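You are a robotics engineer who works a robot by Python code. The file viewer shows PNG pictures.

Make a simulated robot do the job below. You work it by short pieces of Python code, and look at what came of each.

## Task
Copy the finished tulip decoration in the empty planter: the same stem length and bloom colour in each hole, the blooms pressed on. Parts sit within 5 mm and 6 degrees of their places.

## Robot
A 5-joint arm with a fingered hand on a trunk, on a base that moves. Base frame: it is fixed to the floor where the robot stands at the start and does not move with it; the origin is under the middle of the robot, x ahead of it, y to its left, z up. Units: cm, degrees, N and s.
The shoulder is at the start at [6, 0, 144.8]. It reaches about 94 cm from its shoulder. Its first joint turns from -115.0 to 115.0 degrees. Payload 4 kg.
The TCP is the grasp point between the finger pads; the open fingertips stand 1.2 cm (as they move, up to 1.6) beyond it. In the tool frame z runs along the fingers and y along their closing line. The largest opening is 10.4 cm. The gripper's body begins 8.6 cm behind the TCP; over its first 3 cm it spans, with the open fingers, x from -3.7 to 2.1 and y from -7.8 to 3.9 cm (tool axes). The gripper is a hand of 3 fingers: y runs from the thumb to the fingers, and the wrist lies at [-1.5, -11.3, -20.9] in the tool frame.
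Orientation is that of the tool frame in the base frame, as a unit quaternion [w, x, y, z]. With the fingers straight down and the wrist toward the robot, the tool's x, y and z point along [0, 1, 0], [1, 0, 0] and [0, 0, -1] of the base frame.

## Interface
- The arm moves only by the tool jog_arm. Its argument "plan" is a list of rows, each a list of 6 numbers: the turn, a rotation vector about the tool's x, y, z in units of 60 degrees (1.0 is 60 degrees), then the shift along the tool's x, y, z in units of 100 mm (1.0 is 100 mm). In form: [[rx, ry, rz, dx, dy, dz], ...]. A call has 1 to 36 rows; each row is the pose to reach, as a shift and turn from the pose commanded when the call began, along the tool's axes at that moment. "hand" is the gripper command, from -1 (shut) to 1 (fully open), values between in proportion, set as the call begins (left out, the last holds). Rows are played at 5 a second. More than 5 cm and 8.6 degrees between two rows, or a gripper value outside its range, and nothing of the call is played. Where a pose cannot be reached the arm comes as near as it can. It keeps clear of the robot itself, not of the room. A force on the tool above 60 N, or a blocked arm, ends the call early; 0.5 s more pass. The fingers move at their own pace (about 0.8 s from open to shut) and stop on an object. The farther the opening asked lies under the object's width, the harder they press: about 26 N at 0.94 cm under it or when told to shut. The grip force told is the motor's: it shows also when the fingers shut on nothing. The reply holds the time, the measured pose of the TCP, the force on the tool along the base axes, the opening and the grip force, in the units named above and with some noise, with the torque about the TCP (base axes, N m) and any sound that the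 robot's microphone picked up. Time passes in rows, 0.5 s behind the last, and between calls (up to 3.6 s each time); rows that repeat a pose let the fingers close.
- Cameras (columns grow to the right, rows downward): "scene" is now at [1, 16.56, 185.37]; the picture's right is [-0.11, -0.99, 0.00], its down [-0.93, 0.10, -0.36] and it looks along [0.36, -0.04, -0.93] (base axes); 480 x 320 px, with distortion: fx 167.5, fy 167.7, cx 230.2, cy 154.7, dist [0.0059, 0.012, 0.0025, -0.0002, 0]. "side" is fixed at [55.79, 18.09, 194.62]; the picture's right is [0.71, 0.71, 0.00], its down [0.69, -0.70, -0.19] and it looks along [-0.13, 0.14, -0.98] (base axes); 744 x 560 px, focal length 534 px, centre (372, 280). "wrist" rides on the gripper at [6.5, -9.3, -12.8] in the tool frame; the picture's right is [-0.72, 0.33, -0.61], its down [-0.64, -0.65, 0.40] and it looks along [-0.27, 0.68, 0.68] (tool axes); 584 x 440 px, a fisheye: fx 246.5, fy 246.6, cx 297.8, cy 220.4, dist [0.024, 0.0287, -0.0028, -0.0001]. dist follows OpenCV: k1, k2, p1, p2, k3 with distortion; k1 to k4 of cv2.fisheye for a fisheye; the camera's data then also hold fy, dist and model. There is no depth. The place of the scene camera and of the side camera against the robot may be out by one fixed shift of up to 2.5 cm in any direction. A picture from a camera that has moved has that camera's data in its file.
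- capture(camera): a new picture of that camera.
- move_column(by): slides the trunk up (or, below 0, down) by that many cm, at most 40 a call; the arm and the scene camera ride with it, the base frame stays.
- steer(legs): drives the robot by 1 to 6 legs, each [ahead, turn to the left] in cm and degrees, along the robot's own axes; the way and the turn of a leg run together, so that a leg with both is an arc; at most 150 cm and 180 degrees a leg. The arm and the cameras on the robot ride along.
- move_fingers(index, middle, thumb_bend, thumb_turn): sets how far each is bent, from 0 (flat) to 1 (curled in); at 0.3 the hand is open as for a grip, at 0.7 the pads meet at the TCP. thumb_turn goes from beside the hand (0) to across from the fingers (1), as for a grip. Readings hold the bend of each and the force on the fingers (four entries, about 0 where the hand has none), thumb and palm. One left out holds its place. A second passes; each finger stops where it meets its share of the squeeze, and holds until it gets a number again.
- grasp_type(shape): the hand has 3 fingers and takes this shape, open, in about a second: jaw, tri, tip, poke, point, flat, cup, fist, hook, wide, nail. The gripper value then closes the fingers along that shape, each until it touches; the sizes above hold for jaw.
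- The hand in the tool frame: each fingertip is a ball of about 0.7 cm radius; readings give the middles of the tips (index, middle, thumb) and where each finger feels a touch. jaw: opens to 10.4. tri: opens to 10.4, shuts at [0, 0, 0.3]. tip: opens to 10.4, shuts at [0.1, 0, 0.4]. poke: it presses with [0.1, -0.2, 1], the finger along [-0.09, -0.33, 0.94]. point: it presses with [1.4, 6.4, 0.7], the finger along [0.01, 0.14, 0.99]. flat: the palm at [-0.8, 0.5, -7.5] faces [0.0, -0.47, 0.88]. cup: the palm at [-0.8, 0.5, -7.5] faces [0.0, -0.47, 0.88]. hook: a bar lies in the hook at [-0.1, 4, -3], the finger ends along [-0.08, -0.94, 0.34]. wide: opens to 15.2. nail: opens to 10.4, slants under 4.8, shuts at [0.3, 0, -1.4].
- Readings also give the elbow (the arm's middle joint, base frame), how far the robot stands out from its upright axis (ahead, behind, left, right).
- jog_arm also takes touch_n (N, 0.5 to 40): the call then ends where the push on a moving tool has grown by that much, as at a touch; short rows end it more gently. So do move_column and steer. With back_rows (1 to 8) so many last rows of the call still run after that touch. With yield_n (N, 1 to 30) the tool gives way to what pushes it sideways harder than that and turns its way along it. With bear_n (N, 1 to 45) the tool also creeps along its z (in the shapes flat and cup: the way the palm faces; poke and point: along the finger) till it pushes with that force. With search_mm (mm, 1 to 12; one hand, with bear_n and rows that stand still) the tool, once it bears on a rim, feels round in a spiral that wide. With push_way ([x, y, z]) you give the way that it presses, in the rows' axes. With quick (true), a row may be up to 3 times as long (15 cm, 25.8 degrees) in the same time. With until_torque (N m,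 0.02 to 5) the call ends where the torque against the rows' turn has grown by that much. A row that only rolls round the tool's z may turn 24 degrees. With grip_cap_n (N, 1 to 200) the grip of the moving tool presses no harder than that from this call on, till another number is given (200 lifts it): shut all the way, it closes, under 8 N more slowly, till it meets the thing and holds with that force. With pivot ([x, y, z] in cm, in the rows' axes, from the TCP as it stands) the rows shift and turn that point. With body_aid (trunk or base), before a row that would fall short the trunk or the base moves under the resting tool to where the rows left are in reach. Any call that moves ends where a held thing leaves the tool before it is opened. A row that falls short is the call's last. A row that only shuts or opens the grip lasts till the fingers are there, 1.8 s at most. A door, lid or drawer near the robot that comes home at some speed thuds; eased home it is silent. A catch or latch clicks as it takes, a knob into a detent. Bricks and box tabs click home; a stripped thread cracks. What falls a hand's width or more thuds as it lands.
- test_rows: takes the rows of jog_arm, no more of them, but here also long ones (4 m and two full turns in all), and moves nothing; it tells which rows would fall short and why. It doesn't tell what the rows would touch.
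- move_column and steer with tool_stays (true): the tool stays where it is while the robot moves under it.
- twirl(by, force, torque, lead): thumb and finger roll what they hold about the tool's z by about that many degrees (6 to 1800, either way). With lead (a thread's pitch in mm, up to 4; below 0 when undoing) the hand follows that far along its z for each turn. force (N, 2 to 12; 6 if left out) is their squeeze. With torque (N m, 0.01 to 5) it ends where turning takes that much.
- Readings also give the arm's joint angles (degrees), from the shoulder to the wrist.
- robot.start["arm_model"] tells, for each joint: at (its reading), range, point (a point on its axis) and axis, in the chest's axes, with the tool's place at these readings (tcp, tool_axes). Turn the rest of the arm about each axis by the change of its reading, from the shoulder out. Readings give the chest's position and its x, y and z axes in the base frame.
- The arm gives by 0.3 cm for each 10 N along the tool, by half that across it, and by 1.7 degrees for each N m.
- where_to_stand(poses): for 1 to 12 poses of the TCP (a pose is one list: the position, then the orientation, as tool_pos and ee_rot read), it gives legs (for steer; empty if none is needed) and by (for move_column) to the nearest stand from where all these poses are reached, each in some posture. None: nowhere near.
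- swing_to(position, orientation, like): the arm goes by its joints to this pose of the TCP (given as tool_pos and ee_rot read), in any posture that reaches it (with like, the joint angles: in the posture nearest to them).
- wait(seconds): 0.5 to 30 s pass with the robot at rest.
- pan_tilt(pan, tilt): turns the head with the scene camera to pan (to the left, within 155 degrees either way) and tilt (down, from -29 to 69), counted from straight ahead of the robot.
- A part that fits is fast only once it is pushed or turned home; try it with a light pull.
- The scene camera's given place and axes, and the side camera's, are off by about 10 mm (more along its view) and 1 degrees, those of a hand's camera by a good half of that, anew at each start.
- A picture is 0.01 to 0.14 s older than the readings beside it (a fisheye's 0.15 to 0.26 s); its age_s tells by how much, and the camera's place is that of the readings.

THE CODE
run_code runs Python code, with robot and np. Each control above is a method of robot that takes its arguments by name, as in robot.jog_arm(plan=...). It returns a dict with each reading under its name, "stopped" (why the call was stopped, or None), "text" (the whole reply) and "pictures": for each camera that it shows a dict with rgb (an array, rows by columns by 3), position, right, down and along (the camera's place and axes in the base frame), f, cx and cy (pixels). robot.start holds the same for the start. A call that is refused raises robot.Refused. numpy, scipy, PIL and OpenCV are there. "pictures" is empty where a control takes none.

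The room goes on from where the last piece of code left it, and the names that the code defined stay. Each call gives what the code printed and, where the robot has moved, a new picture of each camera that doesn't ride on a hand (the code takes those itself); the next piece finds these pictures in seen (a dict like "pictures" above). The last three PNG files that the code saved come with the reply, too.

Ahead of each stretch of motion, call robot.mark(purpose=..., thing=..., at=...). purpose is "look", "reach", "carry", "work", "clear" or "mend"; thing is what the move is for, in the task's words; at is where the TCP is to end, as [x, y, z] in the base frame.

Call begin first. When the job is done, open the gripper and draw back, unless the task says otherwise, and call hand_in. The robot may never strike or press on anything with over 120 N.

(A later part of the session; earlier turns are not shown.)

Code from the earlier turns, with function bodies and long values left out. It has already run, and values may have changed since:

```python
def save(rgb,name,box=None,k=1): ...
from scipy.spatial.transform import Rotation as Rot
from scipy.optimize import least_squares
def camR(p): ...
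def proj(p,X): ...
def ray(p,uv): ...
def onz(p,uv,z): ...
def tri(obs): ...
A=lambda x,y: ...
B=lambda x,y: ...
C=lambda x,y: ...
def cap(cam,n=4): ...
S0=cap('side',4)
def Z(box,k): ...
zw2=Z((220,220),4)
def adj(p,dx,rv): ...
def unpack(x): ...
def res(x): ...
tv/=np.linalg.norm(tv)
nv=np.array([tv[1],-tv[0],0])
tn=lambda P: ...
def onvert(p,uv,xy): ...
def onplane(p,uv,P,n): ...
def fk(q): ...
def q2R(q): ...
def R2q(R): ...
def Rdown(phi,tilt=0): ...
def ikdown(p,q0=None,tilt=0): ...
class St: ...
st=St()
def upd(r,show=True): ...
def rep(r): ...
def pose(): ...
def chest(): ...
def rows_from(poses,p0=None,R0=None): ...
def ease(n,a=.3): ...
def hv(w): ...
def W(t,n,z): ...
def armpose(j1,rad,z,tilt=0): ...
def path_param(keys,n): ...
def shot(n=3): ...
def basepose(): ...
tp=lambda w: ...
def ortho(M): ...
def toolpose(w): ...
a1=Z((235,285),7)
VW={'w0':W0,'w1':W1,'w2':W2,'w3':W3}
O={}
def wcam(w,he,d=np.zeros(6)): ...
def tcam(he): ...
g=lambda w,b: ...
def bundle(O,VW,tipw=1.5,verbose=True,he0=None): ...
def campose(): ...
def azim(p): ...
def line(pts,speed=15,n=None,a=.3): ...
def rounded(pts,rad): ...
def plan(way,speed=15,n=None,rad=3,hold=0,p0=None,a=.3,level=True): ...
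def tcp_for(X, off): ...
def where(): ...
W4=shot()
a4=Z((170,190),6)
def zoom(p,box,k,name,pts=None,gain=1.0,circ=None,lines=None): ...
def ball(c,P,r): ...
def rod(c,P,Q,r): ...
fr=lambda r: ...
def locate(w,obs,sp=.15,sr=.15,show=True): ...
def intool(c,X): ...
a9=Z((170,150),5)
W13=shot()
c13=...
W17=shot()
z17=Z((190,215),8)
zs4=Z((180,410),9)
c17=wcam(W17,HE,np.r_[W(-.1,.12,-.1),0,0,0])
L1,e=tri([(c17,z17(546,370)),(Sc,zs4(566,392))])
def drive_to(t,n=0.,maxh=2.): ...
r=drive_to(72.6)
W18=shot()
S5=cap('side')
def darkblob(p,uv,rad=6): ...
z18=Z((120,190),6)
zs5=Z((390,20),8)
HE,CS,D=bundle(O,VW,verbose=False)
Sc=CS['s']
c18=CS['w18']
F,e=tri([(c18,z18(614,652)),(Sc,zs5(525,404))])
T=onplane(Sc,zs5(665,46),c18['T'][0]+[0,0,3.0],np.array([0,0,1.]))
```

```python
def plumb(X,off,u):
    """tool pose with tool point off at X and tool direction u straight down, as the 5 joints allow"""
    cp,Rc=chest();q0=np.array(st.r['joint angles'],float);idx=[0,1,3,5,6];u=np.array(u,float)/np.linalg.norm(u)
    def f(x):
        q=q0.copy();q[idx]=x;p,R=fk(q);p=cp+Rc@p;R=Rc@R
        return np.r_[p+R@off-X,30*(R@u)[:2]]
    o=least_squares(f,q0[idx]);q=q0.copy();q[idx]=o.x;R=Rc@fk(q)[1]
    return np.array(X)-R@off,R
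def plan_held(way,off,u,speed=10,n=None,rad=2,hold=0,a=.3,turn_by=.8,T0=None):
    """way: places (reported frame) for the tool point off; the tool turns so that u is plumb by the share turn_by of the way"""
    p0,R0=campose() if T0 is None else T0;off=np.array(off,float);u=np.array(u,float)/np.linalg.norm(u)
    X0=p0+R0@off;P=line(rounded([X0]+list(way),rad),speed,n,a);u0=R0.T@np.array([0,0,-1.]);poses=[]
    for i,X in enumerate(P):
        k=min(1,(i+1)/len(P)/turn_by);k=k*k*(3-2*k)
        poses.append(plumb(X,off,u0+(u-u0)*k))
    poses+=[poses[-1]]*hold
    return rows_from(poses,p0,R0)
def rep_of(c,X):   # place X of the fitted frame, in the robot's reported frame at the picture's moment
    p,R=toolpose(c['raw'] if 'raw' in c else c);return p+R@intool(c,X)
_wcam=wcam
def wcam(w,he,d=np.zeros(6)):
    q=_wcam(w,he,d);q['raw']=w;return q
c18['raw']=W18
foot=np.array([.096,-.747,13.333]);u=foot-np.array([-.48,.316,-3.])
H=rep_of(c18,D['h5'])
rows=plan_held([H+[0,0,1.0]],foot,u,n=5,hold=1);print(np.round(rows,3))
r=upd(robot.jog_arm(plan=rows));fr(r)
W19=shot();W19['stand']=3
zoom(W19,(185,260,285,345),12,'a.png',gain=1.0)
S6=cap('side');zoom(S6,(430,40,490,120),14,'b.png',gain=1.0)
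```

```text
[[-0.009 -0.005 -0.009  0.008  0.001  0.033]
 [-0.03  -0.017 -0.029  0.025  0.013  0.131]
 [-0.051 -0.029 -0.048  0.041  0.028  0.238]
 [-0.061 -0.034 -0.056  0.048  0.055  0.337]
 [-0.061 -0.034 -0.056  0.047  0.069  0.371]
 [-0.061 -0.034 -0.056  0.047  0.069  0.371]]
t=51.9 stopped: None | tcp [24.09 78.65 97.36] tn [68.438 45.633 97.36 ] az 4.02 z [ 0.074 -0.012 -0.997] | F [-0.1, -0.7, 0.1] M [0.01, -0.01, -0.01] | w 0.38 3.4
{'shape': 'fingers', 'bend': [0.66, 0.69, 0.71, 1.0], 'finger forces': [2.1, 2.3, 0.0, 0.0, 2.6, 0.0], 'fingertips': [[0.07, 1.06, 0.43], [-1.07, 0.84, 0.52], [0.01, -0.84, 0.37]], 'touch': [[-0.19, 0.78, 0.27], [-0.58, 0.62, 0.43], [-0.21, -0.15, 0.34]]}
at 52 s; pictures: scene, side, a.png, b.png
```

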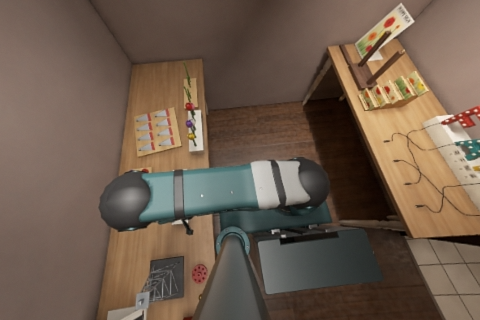

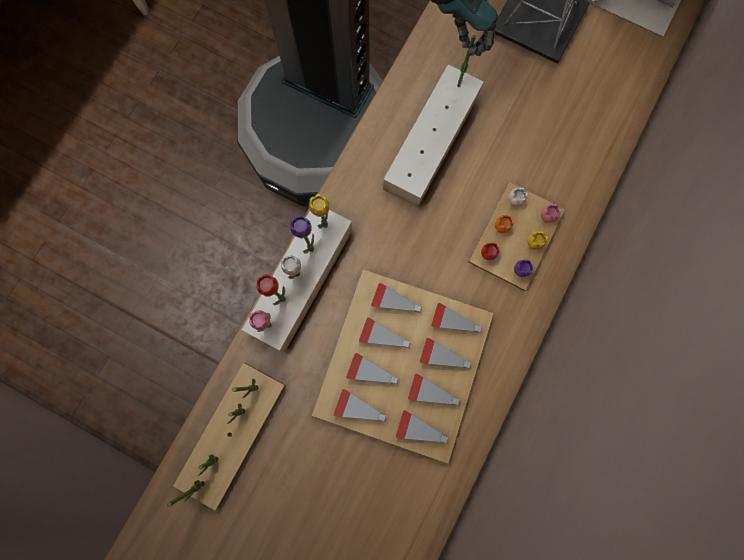

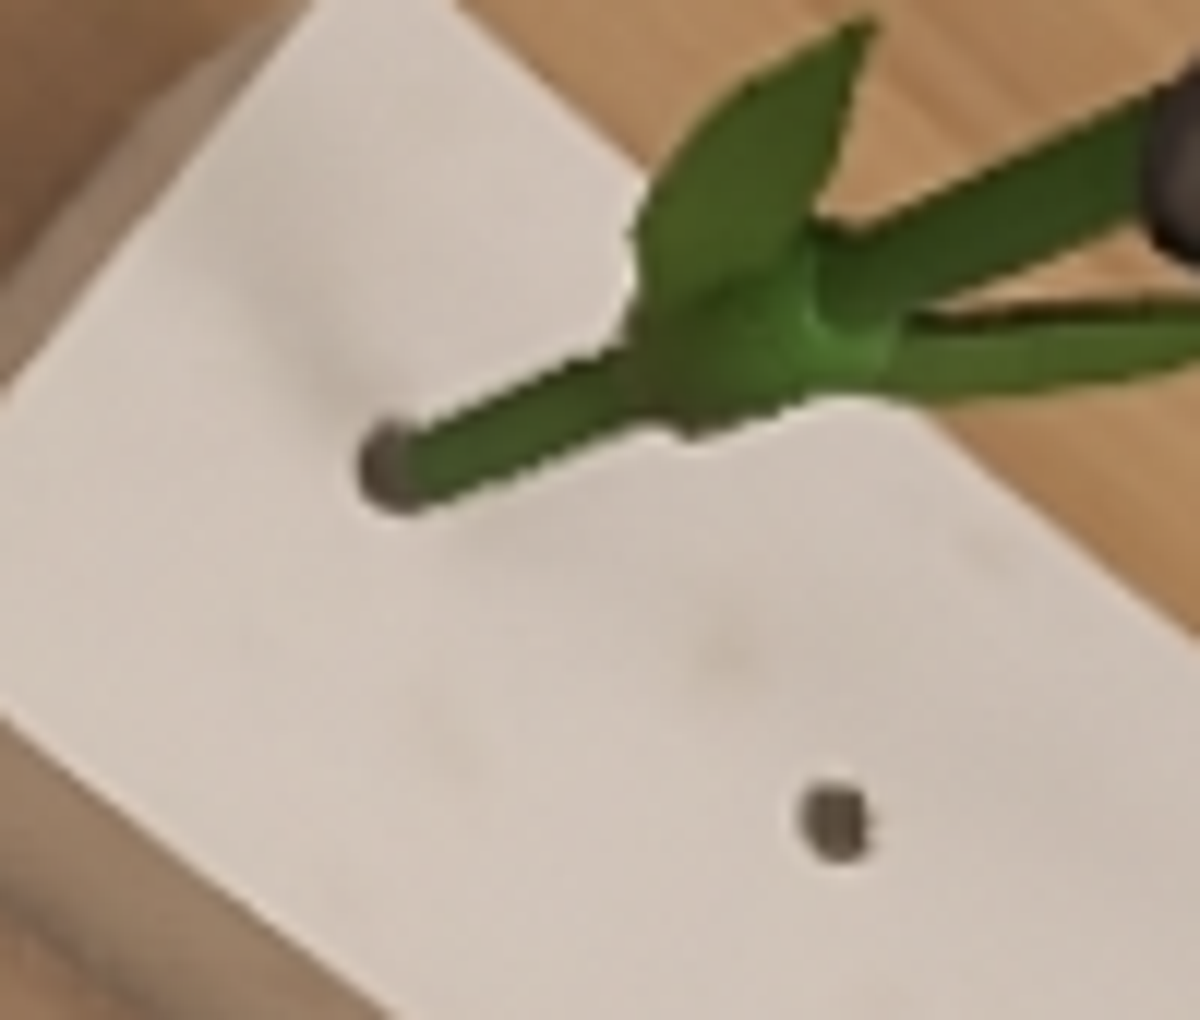

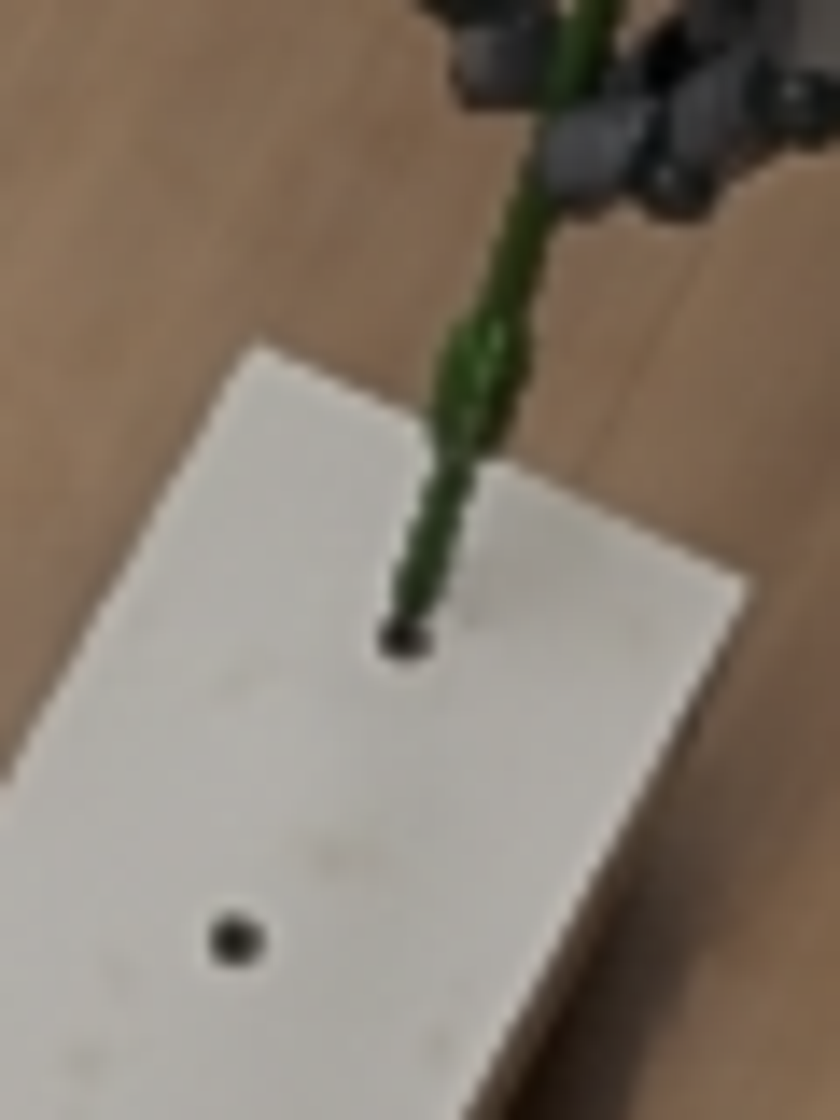

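```python
def loc_planter(w,holes,extra=[],d0=None):
    c=wcam(w,HE,np.r_[W(-.2,-.05,0),0,0,0] if d0 is None else d0)
    obs=[(D[k],darkblob(w,proj(c,D[k])[0],6)[0]) for k in holes]+extra
    return locate(w,obs,sp=.25,sr=.25)
z19=Z((185,260),12)
c19=loc_planter(W19,['h4','h3','h2','h1'],extra=[(D['h5'],z19(402,465))])
p,R=c19['T'];Fw=p+R@foot;print('foot-hole',tn(Fw-D['h5']),'axis',tn(R@u/np.linalg.norm(u)))
Sc6=dict(Sc,rgb=S6['rgb'])
def circ(c,P,r,ax=np.array([0,0,1.])):
    a=np.cross(ax,[1,0,0.1]);a/=np.linalg.norm(a);b=np.cross(ax,a)
    return proj(c,[P+r*(a*np.cos(t)+b*np.sin(t)) for t in np.linspace(0,2*np.pi,40)])
un=u/np.linalg.norm(u)
zoom(W19,(200,280,250,320),22,'a.png',lines=[circ(c19,D['h5'],.45),circ(c19,Fw,.35)]+rod(c19,Fw,Fw-R@un*4,.35))
zoom(Sc6,(448,60,478,95),26,'b.png',lines=[circ(Sc6,D['h5'],.45),circ(Sc6,Fw,.35)]+rod(Sc6,Fw,Fw-R@un*12,.35))
```

```text
shift [-0.234 -0.388  0.166] rot [-0.158  0.054  0.039] res [[0.3, -0.3], [0.3, 0.0], [-0.1, -0.0], [-0.1, 0.1], [-0.4, 0.3]]
foot-hole [-0.111 -0.17   1.177] axis [-0.003 -0.001 -1.   ]
at 52 s; pictures: a.png, b.png
```

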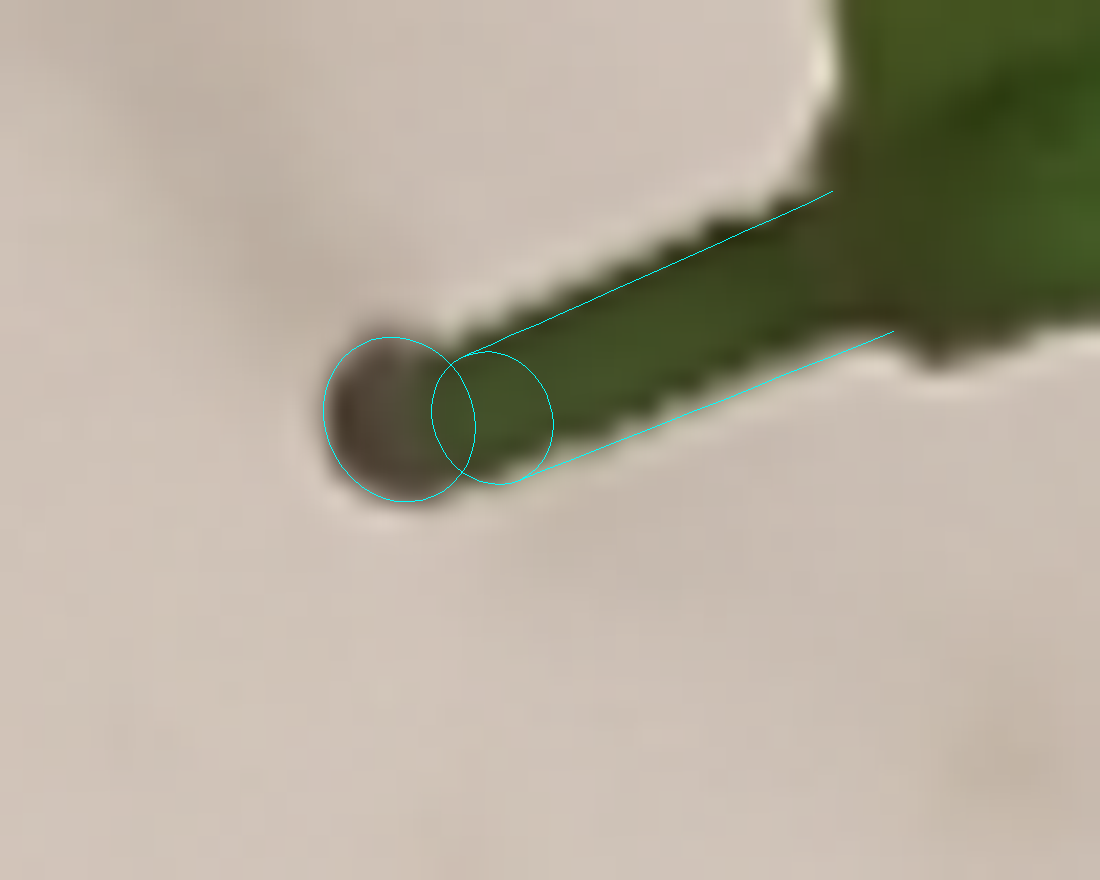

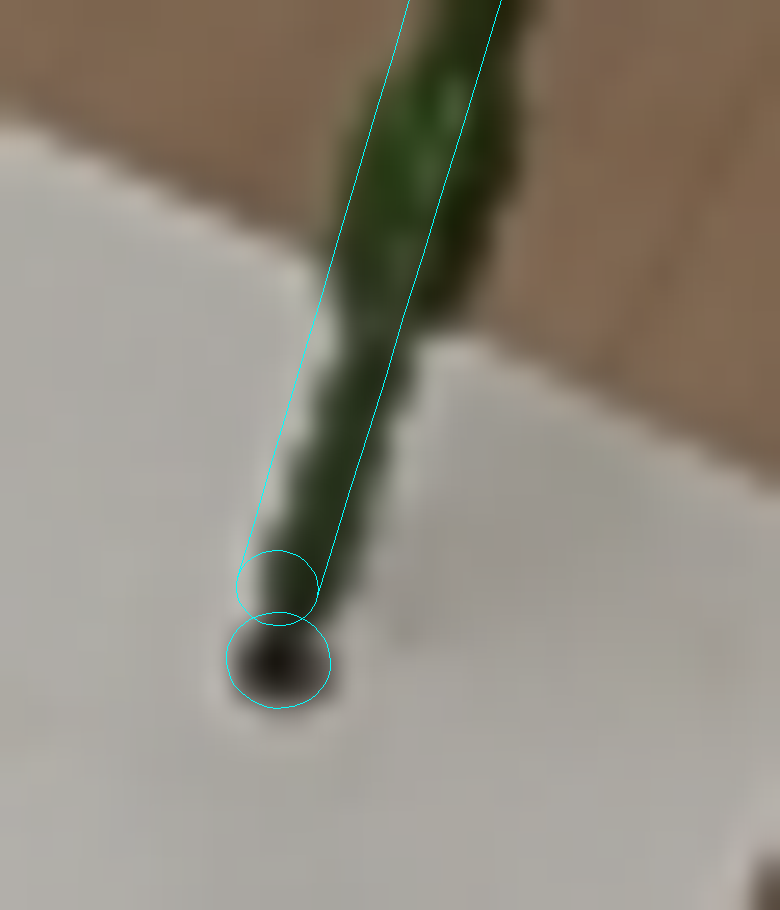

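```python
from scipy.ndimage import map_coordinates
def lineoff(c,rgb,P,ax,hs,half=.9,mode='dark'):
    """sideways offset (cm) of a thin stem from the line P+h*ax, and the direction of that offset"""
    a=np.cross(ax,P-c['position']);a/=np.linalg.norm(a);xs=np.linspace(-half,half,61);out=[]
    im=rgb.astype(float)
    g=-im[...,[0,2]].mean(2) if mode=='dark' else (im[...,1]-im[...,0])/(im.sum(2)+30)
    for h in hs:
        m=0.
        for _ in range(3):
            uv=proj(c,[P+h*ax+(x+m)*a for x in xs]);v=map_coordinates(g,[uv[:,1],uv[:,0]],order=1)
            bg=np.linspace(v[:7].mean(),v[-7:].mean(),61);pk=v[20:41].max();w=np.clip(((v-bg)/(pk-bg+1e-9)-.25)/.5,0,1)
            m+=(w*xs).sum()/(w.sum()+1e-9)
        out.append(m)
    return np.array(out),a
up=np.array([0,0,1.])
def foot_vs_hole(c,w,Sx,k,hs_w,hs_s):
    ow,aw=lineoff(c,w['rgb'],D[k],up,hs_w);os_,as_=lineoff(Sc,Sx['rgb'],D[k],up,hs_s)
    hb=onz(Sc,O[k]['s'],D[k][2])-D[k];os_=os_-hb@as_
    print('wrist',np.round(ow,2),tn(aw)[:2],'side',np.round(os_,2),tn(as_)[:2])
    d=np.linalg.solve(np.array([aw[:2],as_[:2]]),[np.median(ow),np.median(os_)]);d=np.r_[d,0];print('stem-hole',tn(d));return d
d=foot_vs_hole(c19,W19,S6,'h5',np.linspace(2.0,4.2,8),np.linspace(1.8,4.0,8))
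```

```text
wrist [-0.12 -0.1  -0.11 -0.1  -0.1  -0.1  -0.09 -0.11] [0.869 0.495] side [-0.01 -0.04 -0.02 -0.   -0.01 -0.03  0.    0.01] [-0.191 -0.982]
stem-hole [-0.139  0.041  0.   ]
at 52 s; pictures: none, as the robot has not moved
```

```python
def shift_rows(ds,T0=None):
    """rows for shifts ds (base frame) with the tilt kept and the yaw that the shoulder gives"""
    p0,R0=campose() if T0 is None else T0
    return rows_from([(p0+x,Rot.from_rotvec([0,0,azim(p0+x)-azim(p0)]).as_matrix()@R0) for x in ds],p0,R0)
ds=[-d-up*h for h in [.2,.5,.8,1.1,1.4,1.8,2.3,2.8,3.3,3.8,4.2]]
r=upd(robot.jog_arm(plan=shift_rows(ds),touch_n=2.5));fr(r);print(r['text'][:200])
W20=shot();W20['stand']=3
zoom(W20,(190,215,355,350),8,'a.png')
S7=cap('side');zoom(S7,(430,40,490,120),12,'b.png',gain=1.0)
```

```text
t=54.5 stopped: None | tcp [23.87 78.62 93.25] tn [68.472 45.414 93.25 ] az 3.86 z [ 0.075 -0.011 -0.997] | F [0.1, -0.5, 0.6] M [-0.01, 0.02, -0.01] | w 0.38 3.8
{'shape': 'fingers', 'bend': [0.66, 0.69, 0.71, 1.0], 'finger forces': [2.2, 2.3, 0.0, 0.0, 2.6, 0.0], 'fingertips': [[0.07, 1.06, 0.43], [-1.07, 0.84, 0.52], [0.01, -0.84, 0.37]], 'touch': [[-0.16, 0.77, 0.26], [-0.57, 0.68, 0.38], [-0.25, -0.21, 0.35]]}
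clock: 54.5
tool_pos: [23.87, 78.62, 93.25]
ee_rot: [0.034, 0.57, 0.821, 0.017]
ft_force: [0.1, -0.5, 0.6]
moment: [-0.01, 0.02, -0.01]
grip_width: 0.38
grip_force: 3.8
shape: fingers
bend: [0.66, 0.6
at 55 s; pictures: scene, side, a.png, b.png
```

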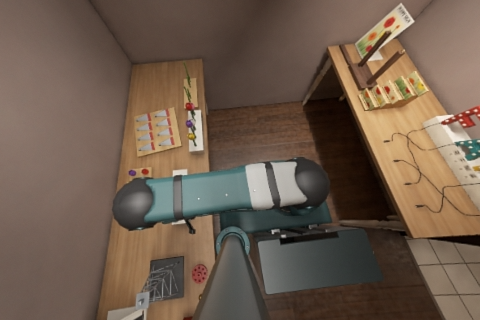

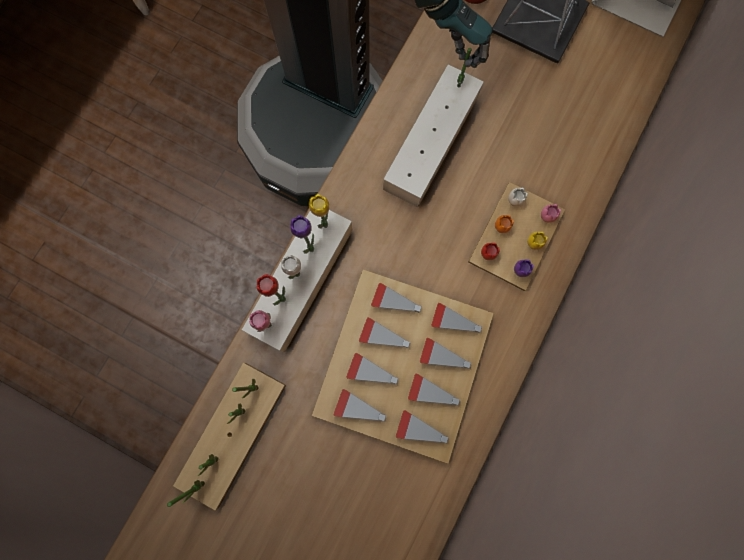

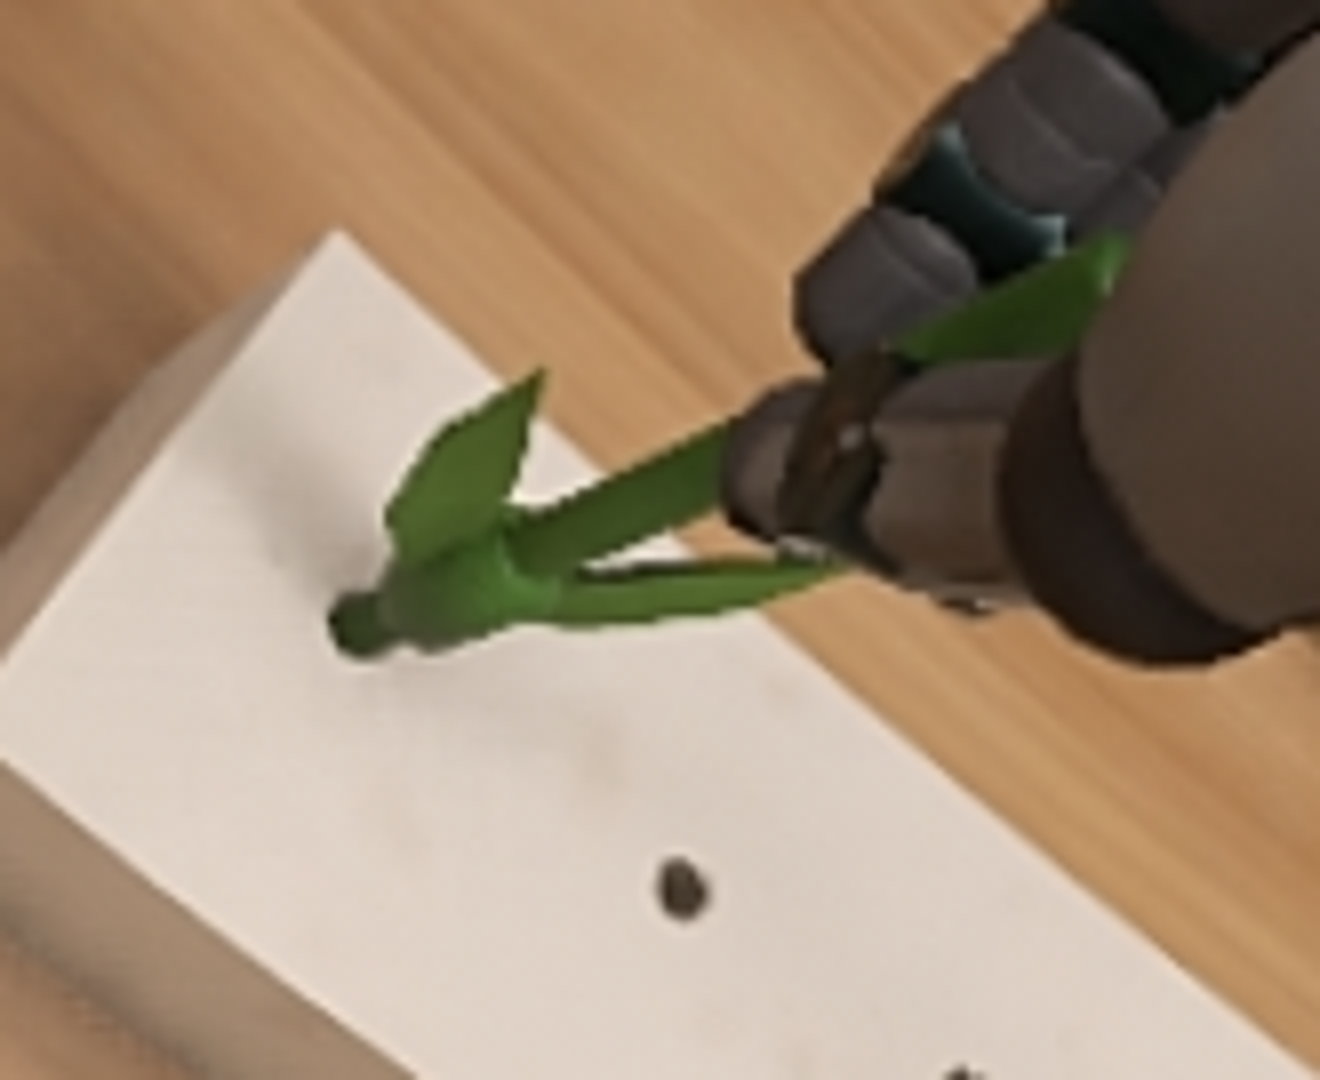

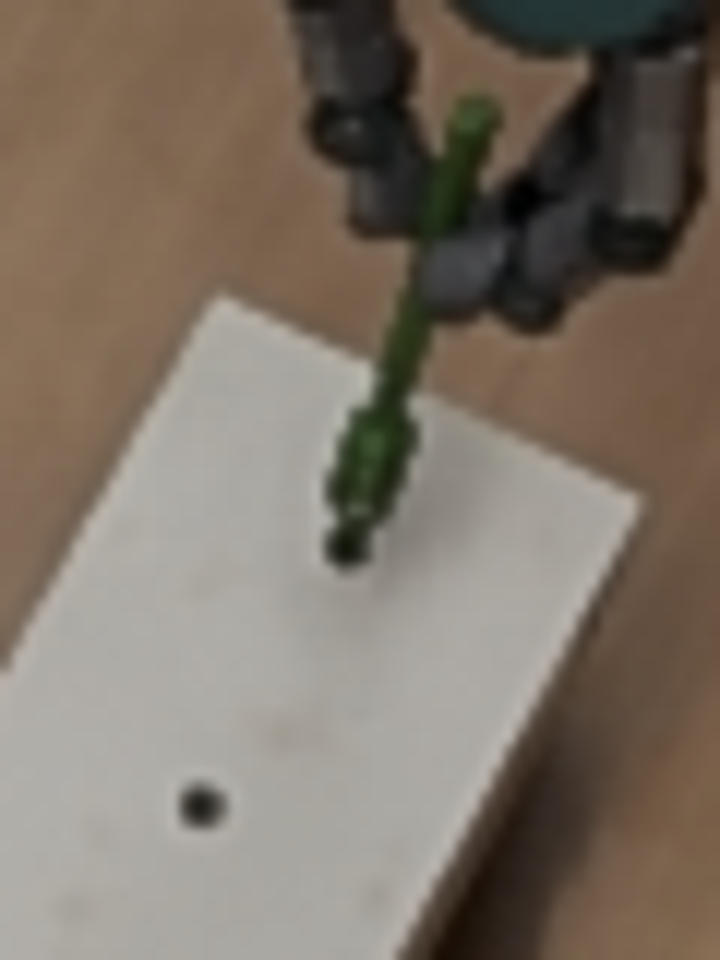

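```python
robot.mark(purpose='work',thing='medium stem',at=[float(v) for v in W(68.45,45.4,92.2)])
r=upd(robot.jog_arm(plan=shift_rows([-up*h for h in [.25,.5,.7,.9,1.1,1.25,1.4]]),touch_n=4));fr(r);print(r['text'])
W21=shot();W21['stand']=3
zoom(W21,(190,215,355,350),8,'a.png')
S8=cap('side');zoom(S8,(430,40,490,120),12,'b.png',gain=1.0)
```

```text
t=56.4 stopped: None | tcp [24.03 78.64 91.86] tn [68.446 45.573 91.86 ] az 4.03 z [ 0.077 -0.012 -0.997] | F [0.7, -0.9, 2.4] M [-0.01, 0.05, 0.01] | w 0.33 3.1
{'shape': 'fingers', 'bend': [0.66, 0.69, 0.71, 1.0], 'finger forces': [2.5, 2.1, 0.0, 0.0, 2.2, 0.1], 'fingertips': [[0.07, 1.06, 0.43], [-1.07, 0.84, 0.52], [-0.02, -0.66, 0.4]], 'touch': [[-0.24, 0.75, 0.32], [-0.55, 0.58, 0.39], [-0.07, -0.04, 0.32]]}
clock: 56.4
tool_pos: [24.03, 78.64, 91.86]
ee_rot: [0.035, 0.569, 0.822, 0.017]
ft_force: [0.7, -0.9, 2.4]
moment: [-0.01, 0.05, 0.01]
grip_width: 0.33
grip_force: 3.1
shape: fingers
bend: [0.66, 0.69, 0.71, 1.0]
finger forces: [2.5, 2.1, 0.0, 0.0, 2.2, 0.1]
fingertips: [[0.07, 1.06, 0.43], [-1.07, 0.84, 0.52], [-0.02, -0.66, 0.4]]
touch: [[-0.24, 0.75, 0.32], [-0.55, 0.58, 0.39], [-0.07, -0.04, 0.32]]
joint angles: [-91.0, 78.8, 0.0, 108.7, 0.0, -48.3, -3.2]
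elbow: [13.07, 73.66, 147.62]
joints allow a turn about the tool's z of: [0.0, 0.0]
trunk travel left (down, up): [-96.1, 2.9]
robot x, y, heading: [-21.21, 69.05, -73.1]
stands out: [28.6, 28.6, 50.4, 32.6]
chest position: [-20.97, 69.04, 144.76]
chest axes: [[0.2927, -0.9562, 0.0], [0.9562, 0.2927, -0.0002], [0.0002, 0.0001, 1.0]]
head pan, tilt: [-6.2, 68.8]
at 56 s; pictures: scene, side, a.png, b.png
```

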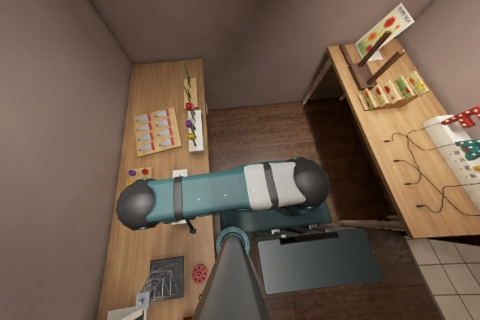

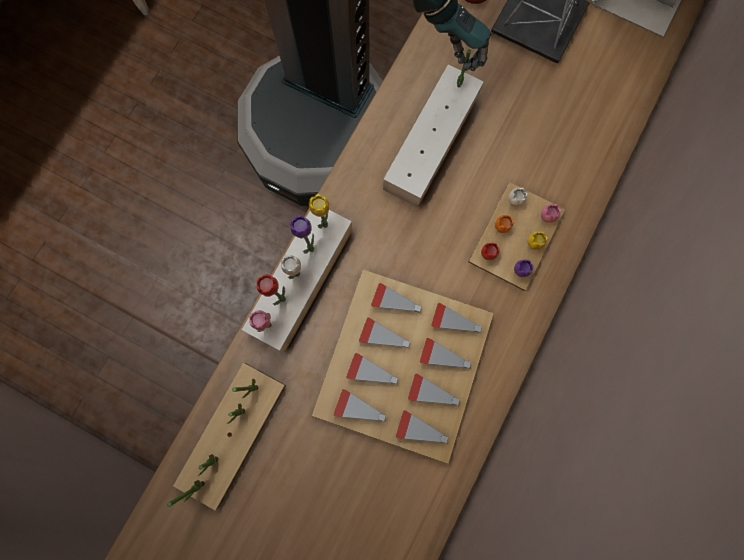

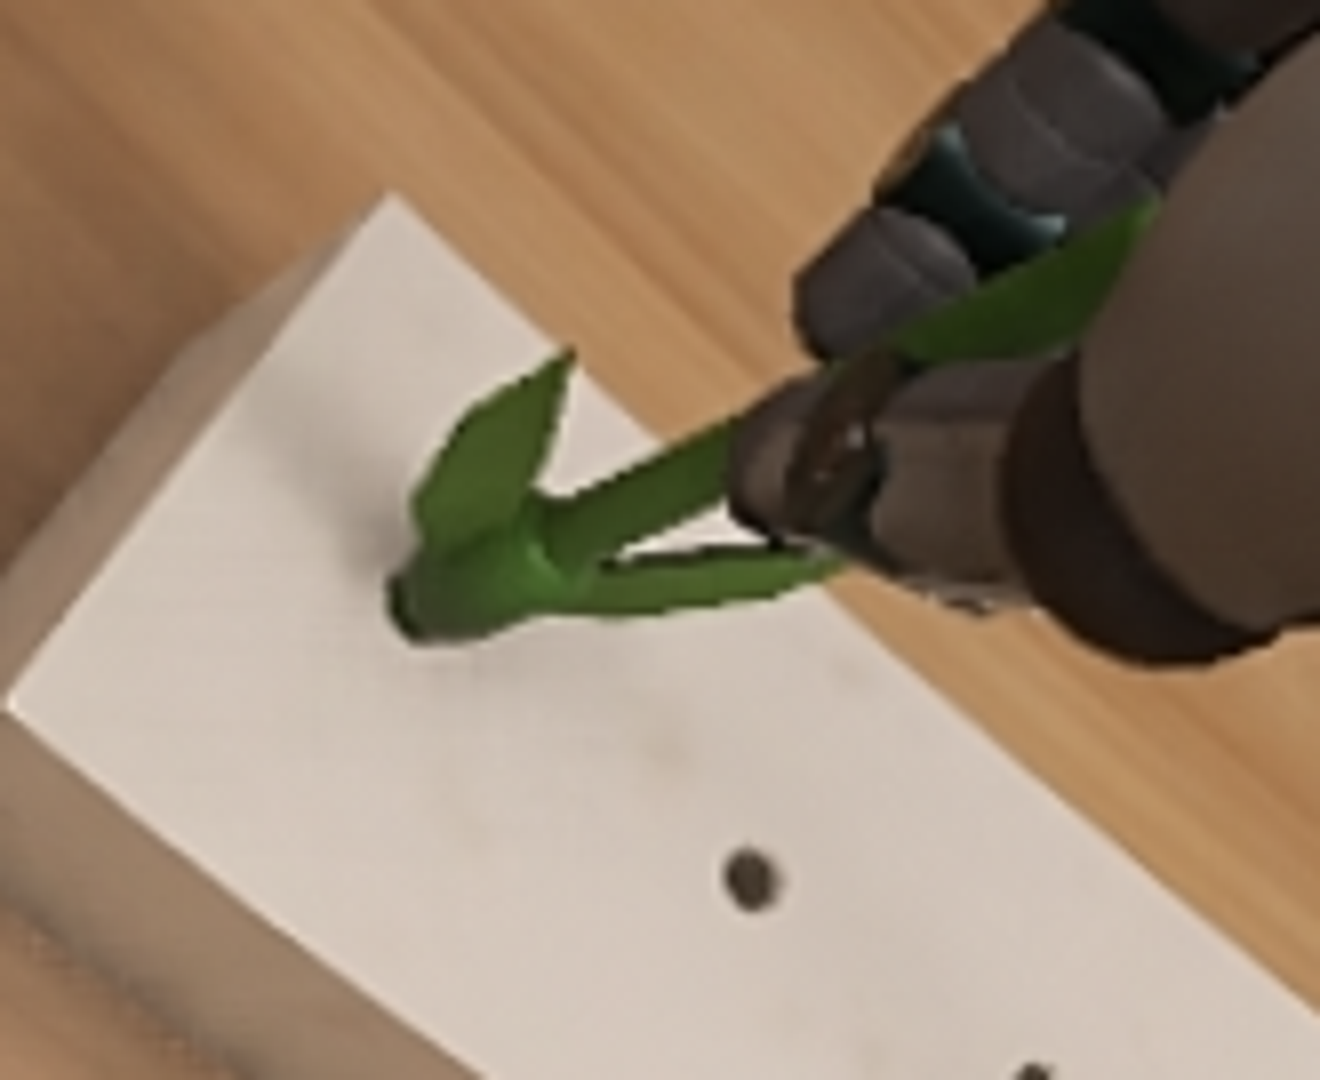

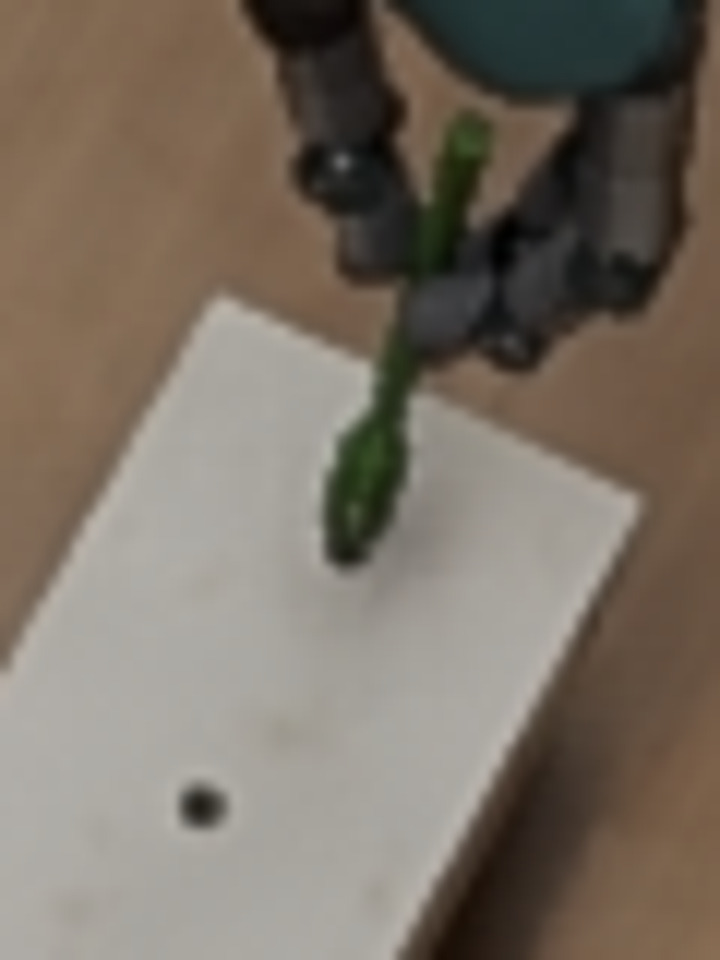

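```python
def yawleaf(c,uv,axis_xy,rad=2.1):
    """leaf tip on the cylinder of that radius round a plumb stem: both solutions as (yaw, z)"""
    d=ray(c,uv);o=c['position'];e=o[:2]-axis_xy[:2];a=d[:2]@d[:2];b=e@d[:2];cc=e@e-rad*rad;s_=np.sqrt(max(b*b-a*cc,0))
    out=[]
    for k in((-b-s_)/a,(-b+s_)/a):
        Q=o+k*d;v=tn(Q-axis_xy);out.append((round(float(np.degrees(np.arctan2(v[1],v[0]))),1),round(float(Q[2]),2)))
    return out
mc=(D['mFL']+D['mBL']+D['mFR']+D['mBR'])/4;print(tn(mc));MS=[mc+tv*6.0*(i-2) for i in range(5)]
for c,zz,uvs,i in [(CS['w0'],zw2,[(567,520),(641,637)],2),(CS['w0'],zw2,[(670,690),(752,806)],1),(CS['w1'],a1,[(560,741),(548,920)],4)]:
    print('model',i,[tn(onplane(c,zz(*uv),MS[i],nv))-tn(MS[i]) for uv in uvs])
c21=loc_planter(W21,['h4','h3','h2','h1'],extra=[(D['pBL'],z17(392,189)),(D['pFL'],z17(4,704))])
print('leaf',yawleaf(c21,z17(574,347),D['h5']))
zs7=Z((430,40),12)
print('top',onvert(Sc,zs7(467,137),D['h5']),'before push',onvert(Sc,zs7(472,118),D['h5']))
print('model bloom bottom',onvert(CS['w0'],zw2(601,582),MS[2]),onvert(CS['w0'],zw2(962,596),MS[1]))
```

```text
[13.346 35.075 82.934]
model 2 [array([2.045, 0.   , 6.732]), array([-2.106,  0.   ,  6.67 ])]
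model 1 [array([2.1  , 0.   , 6.519]), array([-2.099,  0.   ,  6.654])]
model 4 [array([2.07 , 0.   , 6.867]), array([-2.053,  0.   ,  7.037])]
shift [-0.028 -0.235  0.017] rot [ 0.108 -0.056  0.103] res [[-0.1, -0.1], [0.2, 0.1], [0.1, -0.2], [-0.2, -0.0], [0.3, 0.0], [-0.3, 0.1]]
leaf [(-2.8, 89.19), (47.2, 87.09)]
top (np.float64(95.61790748312517), np.float64(0.009699148377014792)) before push (np.float64(96.14069050389178), np.float64(0.02144149258729982))
model bloom bottom (np.float64(89.49654892709242), np.float64(0.08348404741014062)) (np.float64(97.69956952648303), np.float64(0.031246890218456495))
at 56 s; pictures: none, as the robot has not moved
```

```python
r=upd(robot.jog_arm(plan=[[0,0,0,0,-.015,0]],grip_cap_n=16))
r=upd(robot.move_fingers(thumb_bend=.77));fr(r)
```

```text
t=57.5 stopped: stopped in row 1: the held thing left the tool; the commanded pose is now the measured one | tcp [23.87 78.7  91.89] tn [68.549 45.437 91.89 ] az 4.02 z [ 0.075 -0.011 -0.997] | F [1.9, 0.0, 0.9] M [0.0, -0.02, -0.01] | w 0.42 3.1
t=58.5 stopped: None | tcp [23.84 78.68 91.86] tn [68.538 45.402 91.86 ] az 4.02 z [ 0.075 -0.011 -0.997] | F [0.1, 0.4, -0.8] M [0.0, -0.01, 0.01] | w 0.0 11.9
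{'mean force': [0.2, -0.68, -0.2], 'shape': 'fingers', 'bend': [0.64, 0.7, 0.76, 1.0], 'finger forces': [5.3, 10.9, 0.0, 0.0, 8.7, 0.0], 'fingertips': [[0.08, 1.38, 0.38], [-1.07, 0.78, 0.31], [0.53, 0.29, -0.09]], 'touch': [[-0.15, 1.01, 0.32], [-0.63, 0.71, 0.32], [0.12, 0.53, -0.12]]}
at 59 s; pictures: scene, side
```

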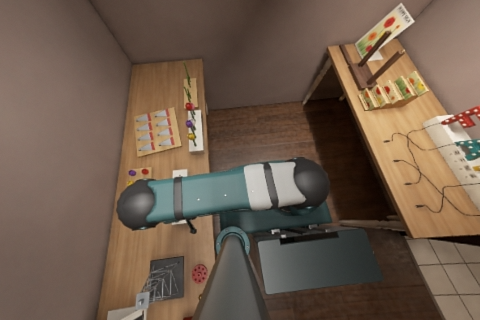

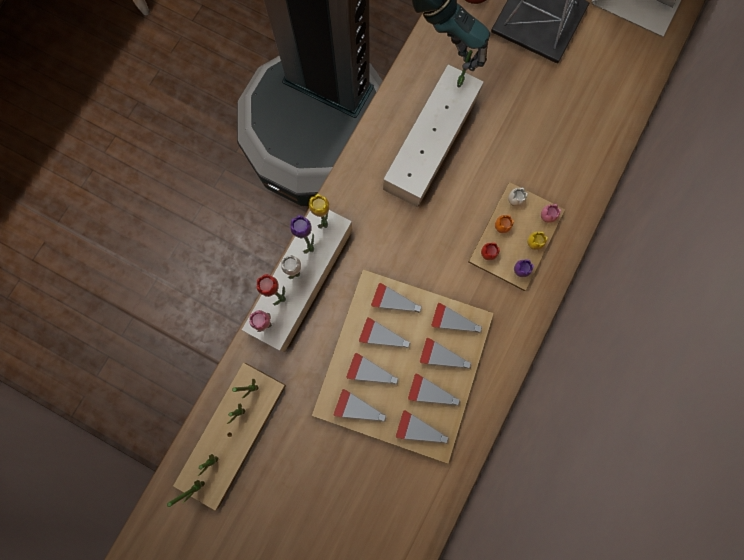

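```python
W22=shot();W22['stand']=3
zoom(W22,(190,215,355,350),8,'a.png')
S9=cap('side');zoom(S9,(430,40,490,120),12,'b.png',gain=1.0)
```

```text
at 59 s; pictures: a.png, b.png
```

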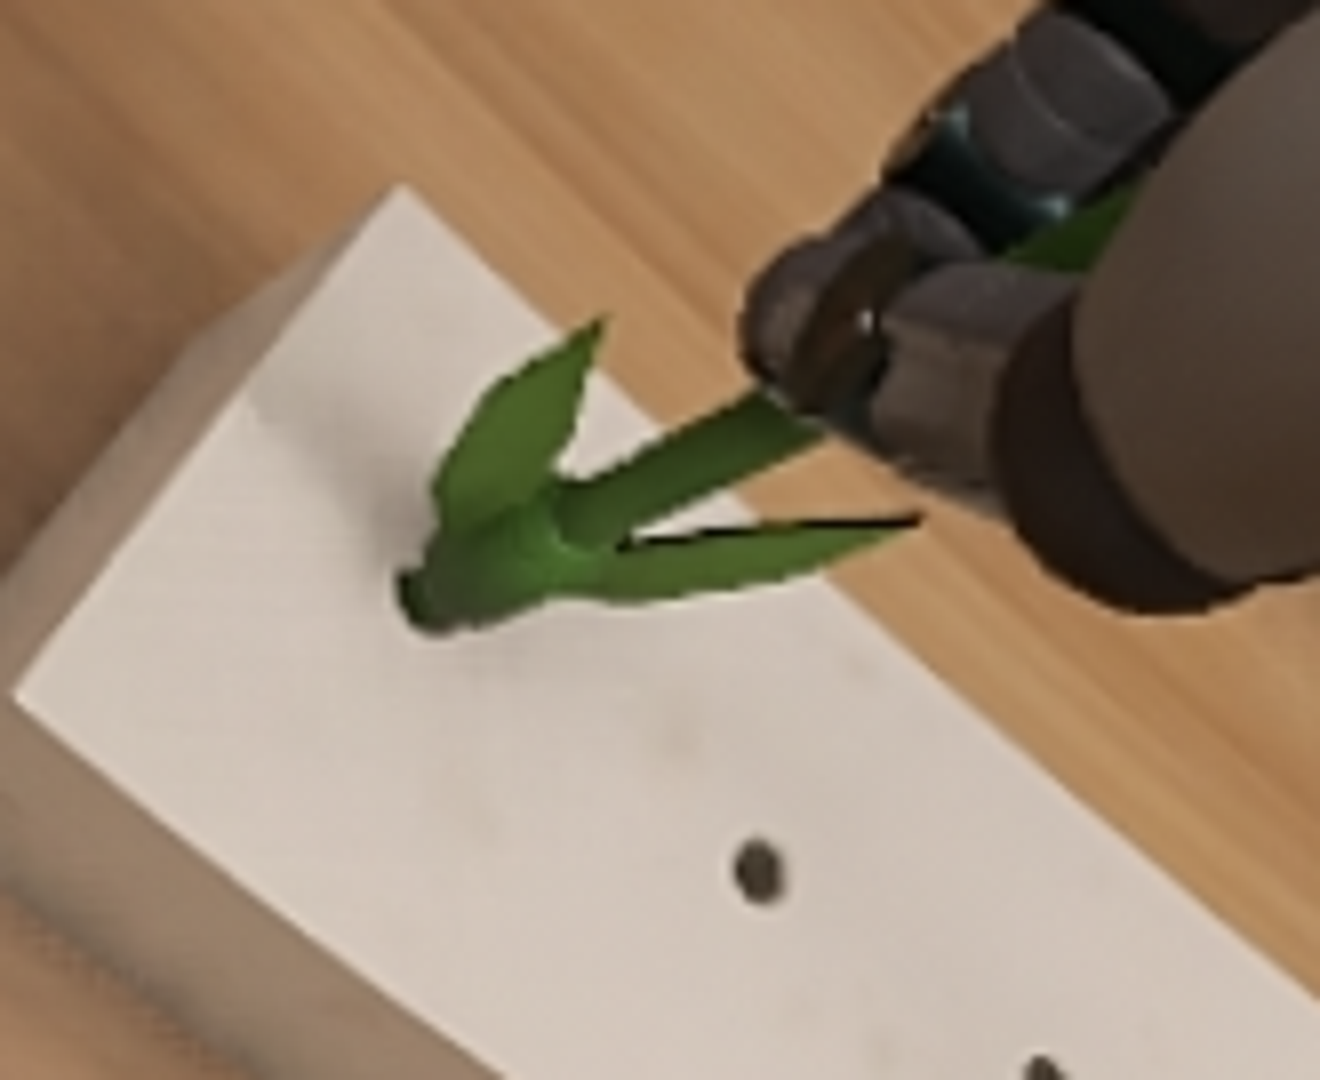

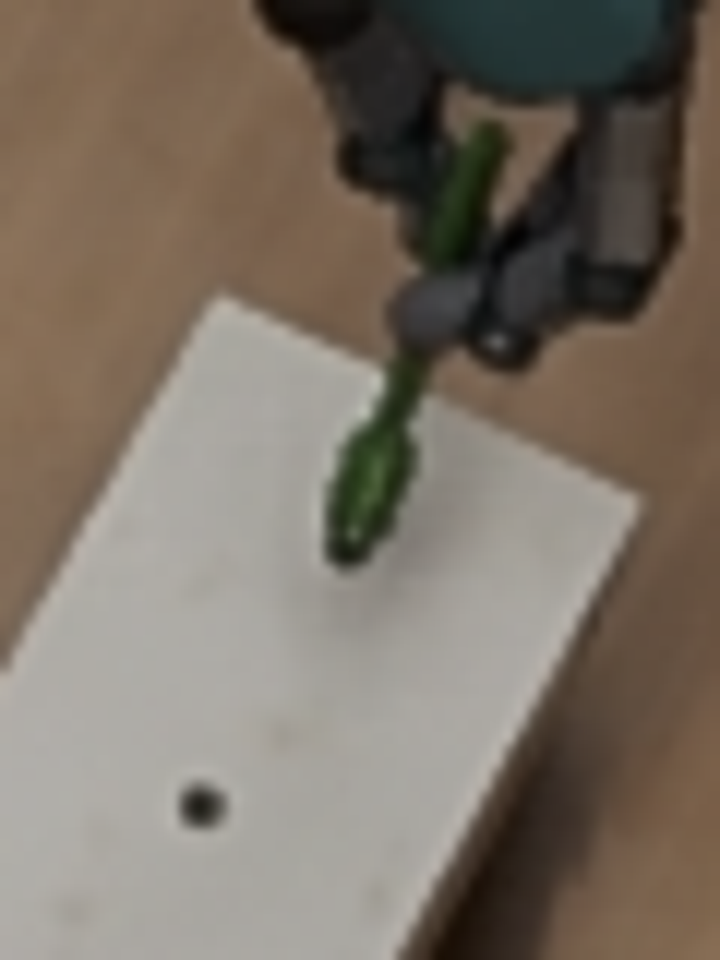

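```python
r=upd(robot.jog_arm(plan=shift_rows([W(0,-.2,-.1),W(0,-.35,-.25),W(0,-.35,-.4),W(0,-.35,-.55),W(0,-.35,-.7)]),touch_n=12));fr(r);print(r['text'][:260])
W22=shot();W22['stand']=3
zoom(W22,(190,215,355,350),8,'a.png')
S9=cap('side');zoom(S9,(430,40,490,120),12,'b.png',gain=1.0)
```

```text
t=59.9 stopped: None | tcp [23.61 78.58 91.32] tn [68.509 45.153 91.32 ] az 4.03 z [ 0.078 -0.013 -0.997] | F [0.8, 2.0, 2.3] M [-0.03, -0.05, 0.01] | w 0.0 3.7
{'shape': 'fingers', 'bend': [0.66, 0.65, 0.77, 1.0], 'finger forces': [0.1, 3.1, 0.0, 0.1, 4.4, 0.0], 'fingertips': [[0.18, 1.26, 0.42], [-1.36, 1.0, 0.75], [0.45, 0.34, -0.08]], 'touch': [None, [-0.87, 0.67, 0.64], [-0.11, 0.49, -0.13]]}
clock: 59.9
tool_pos: [23.61, 78.58, 91.32]
ee_rot: [0.036, 0.569, 0.822, 0.017]
ft_force: [0.8, 2.0, 2.3]
moment: [-0.03, -0.05, 0.01]
grip_width: 0.0
grip_force: 3.7
shape: fingers
bend: [0.66, 0.65, 0.77, 1.0]
finger forces: [0.1, 3.1, 0.0, 0.1, 4.4, 0.0]
f
at 60 s; pictures: scene, side, a.png, b.png
```

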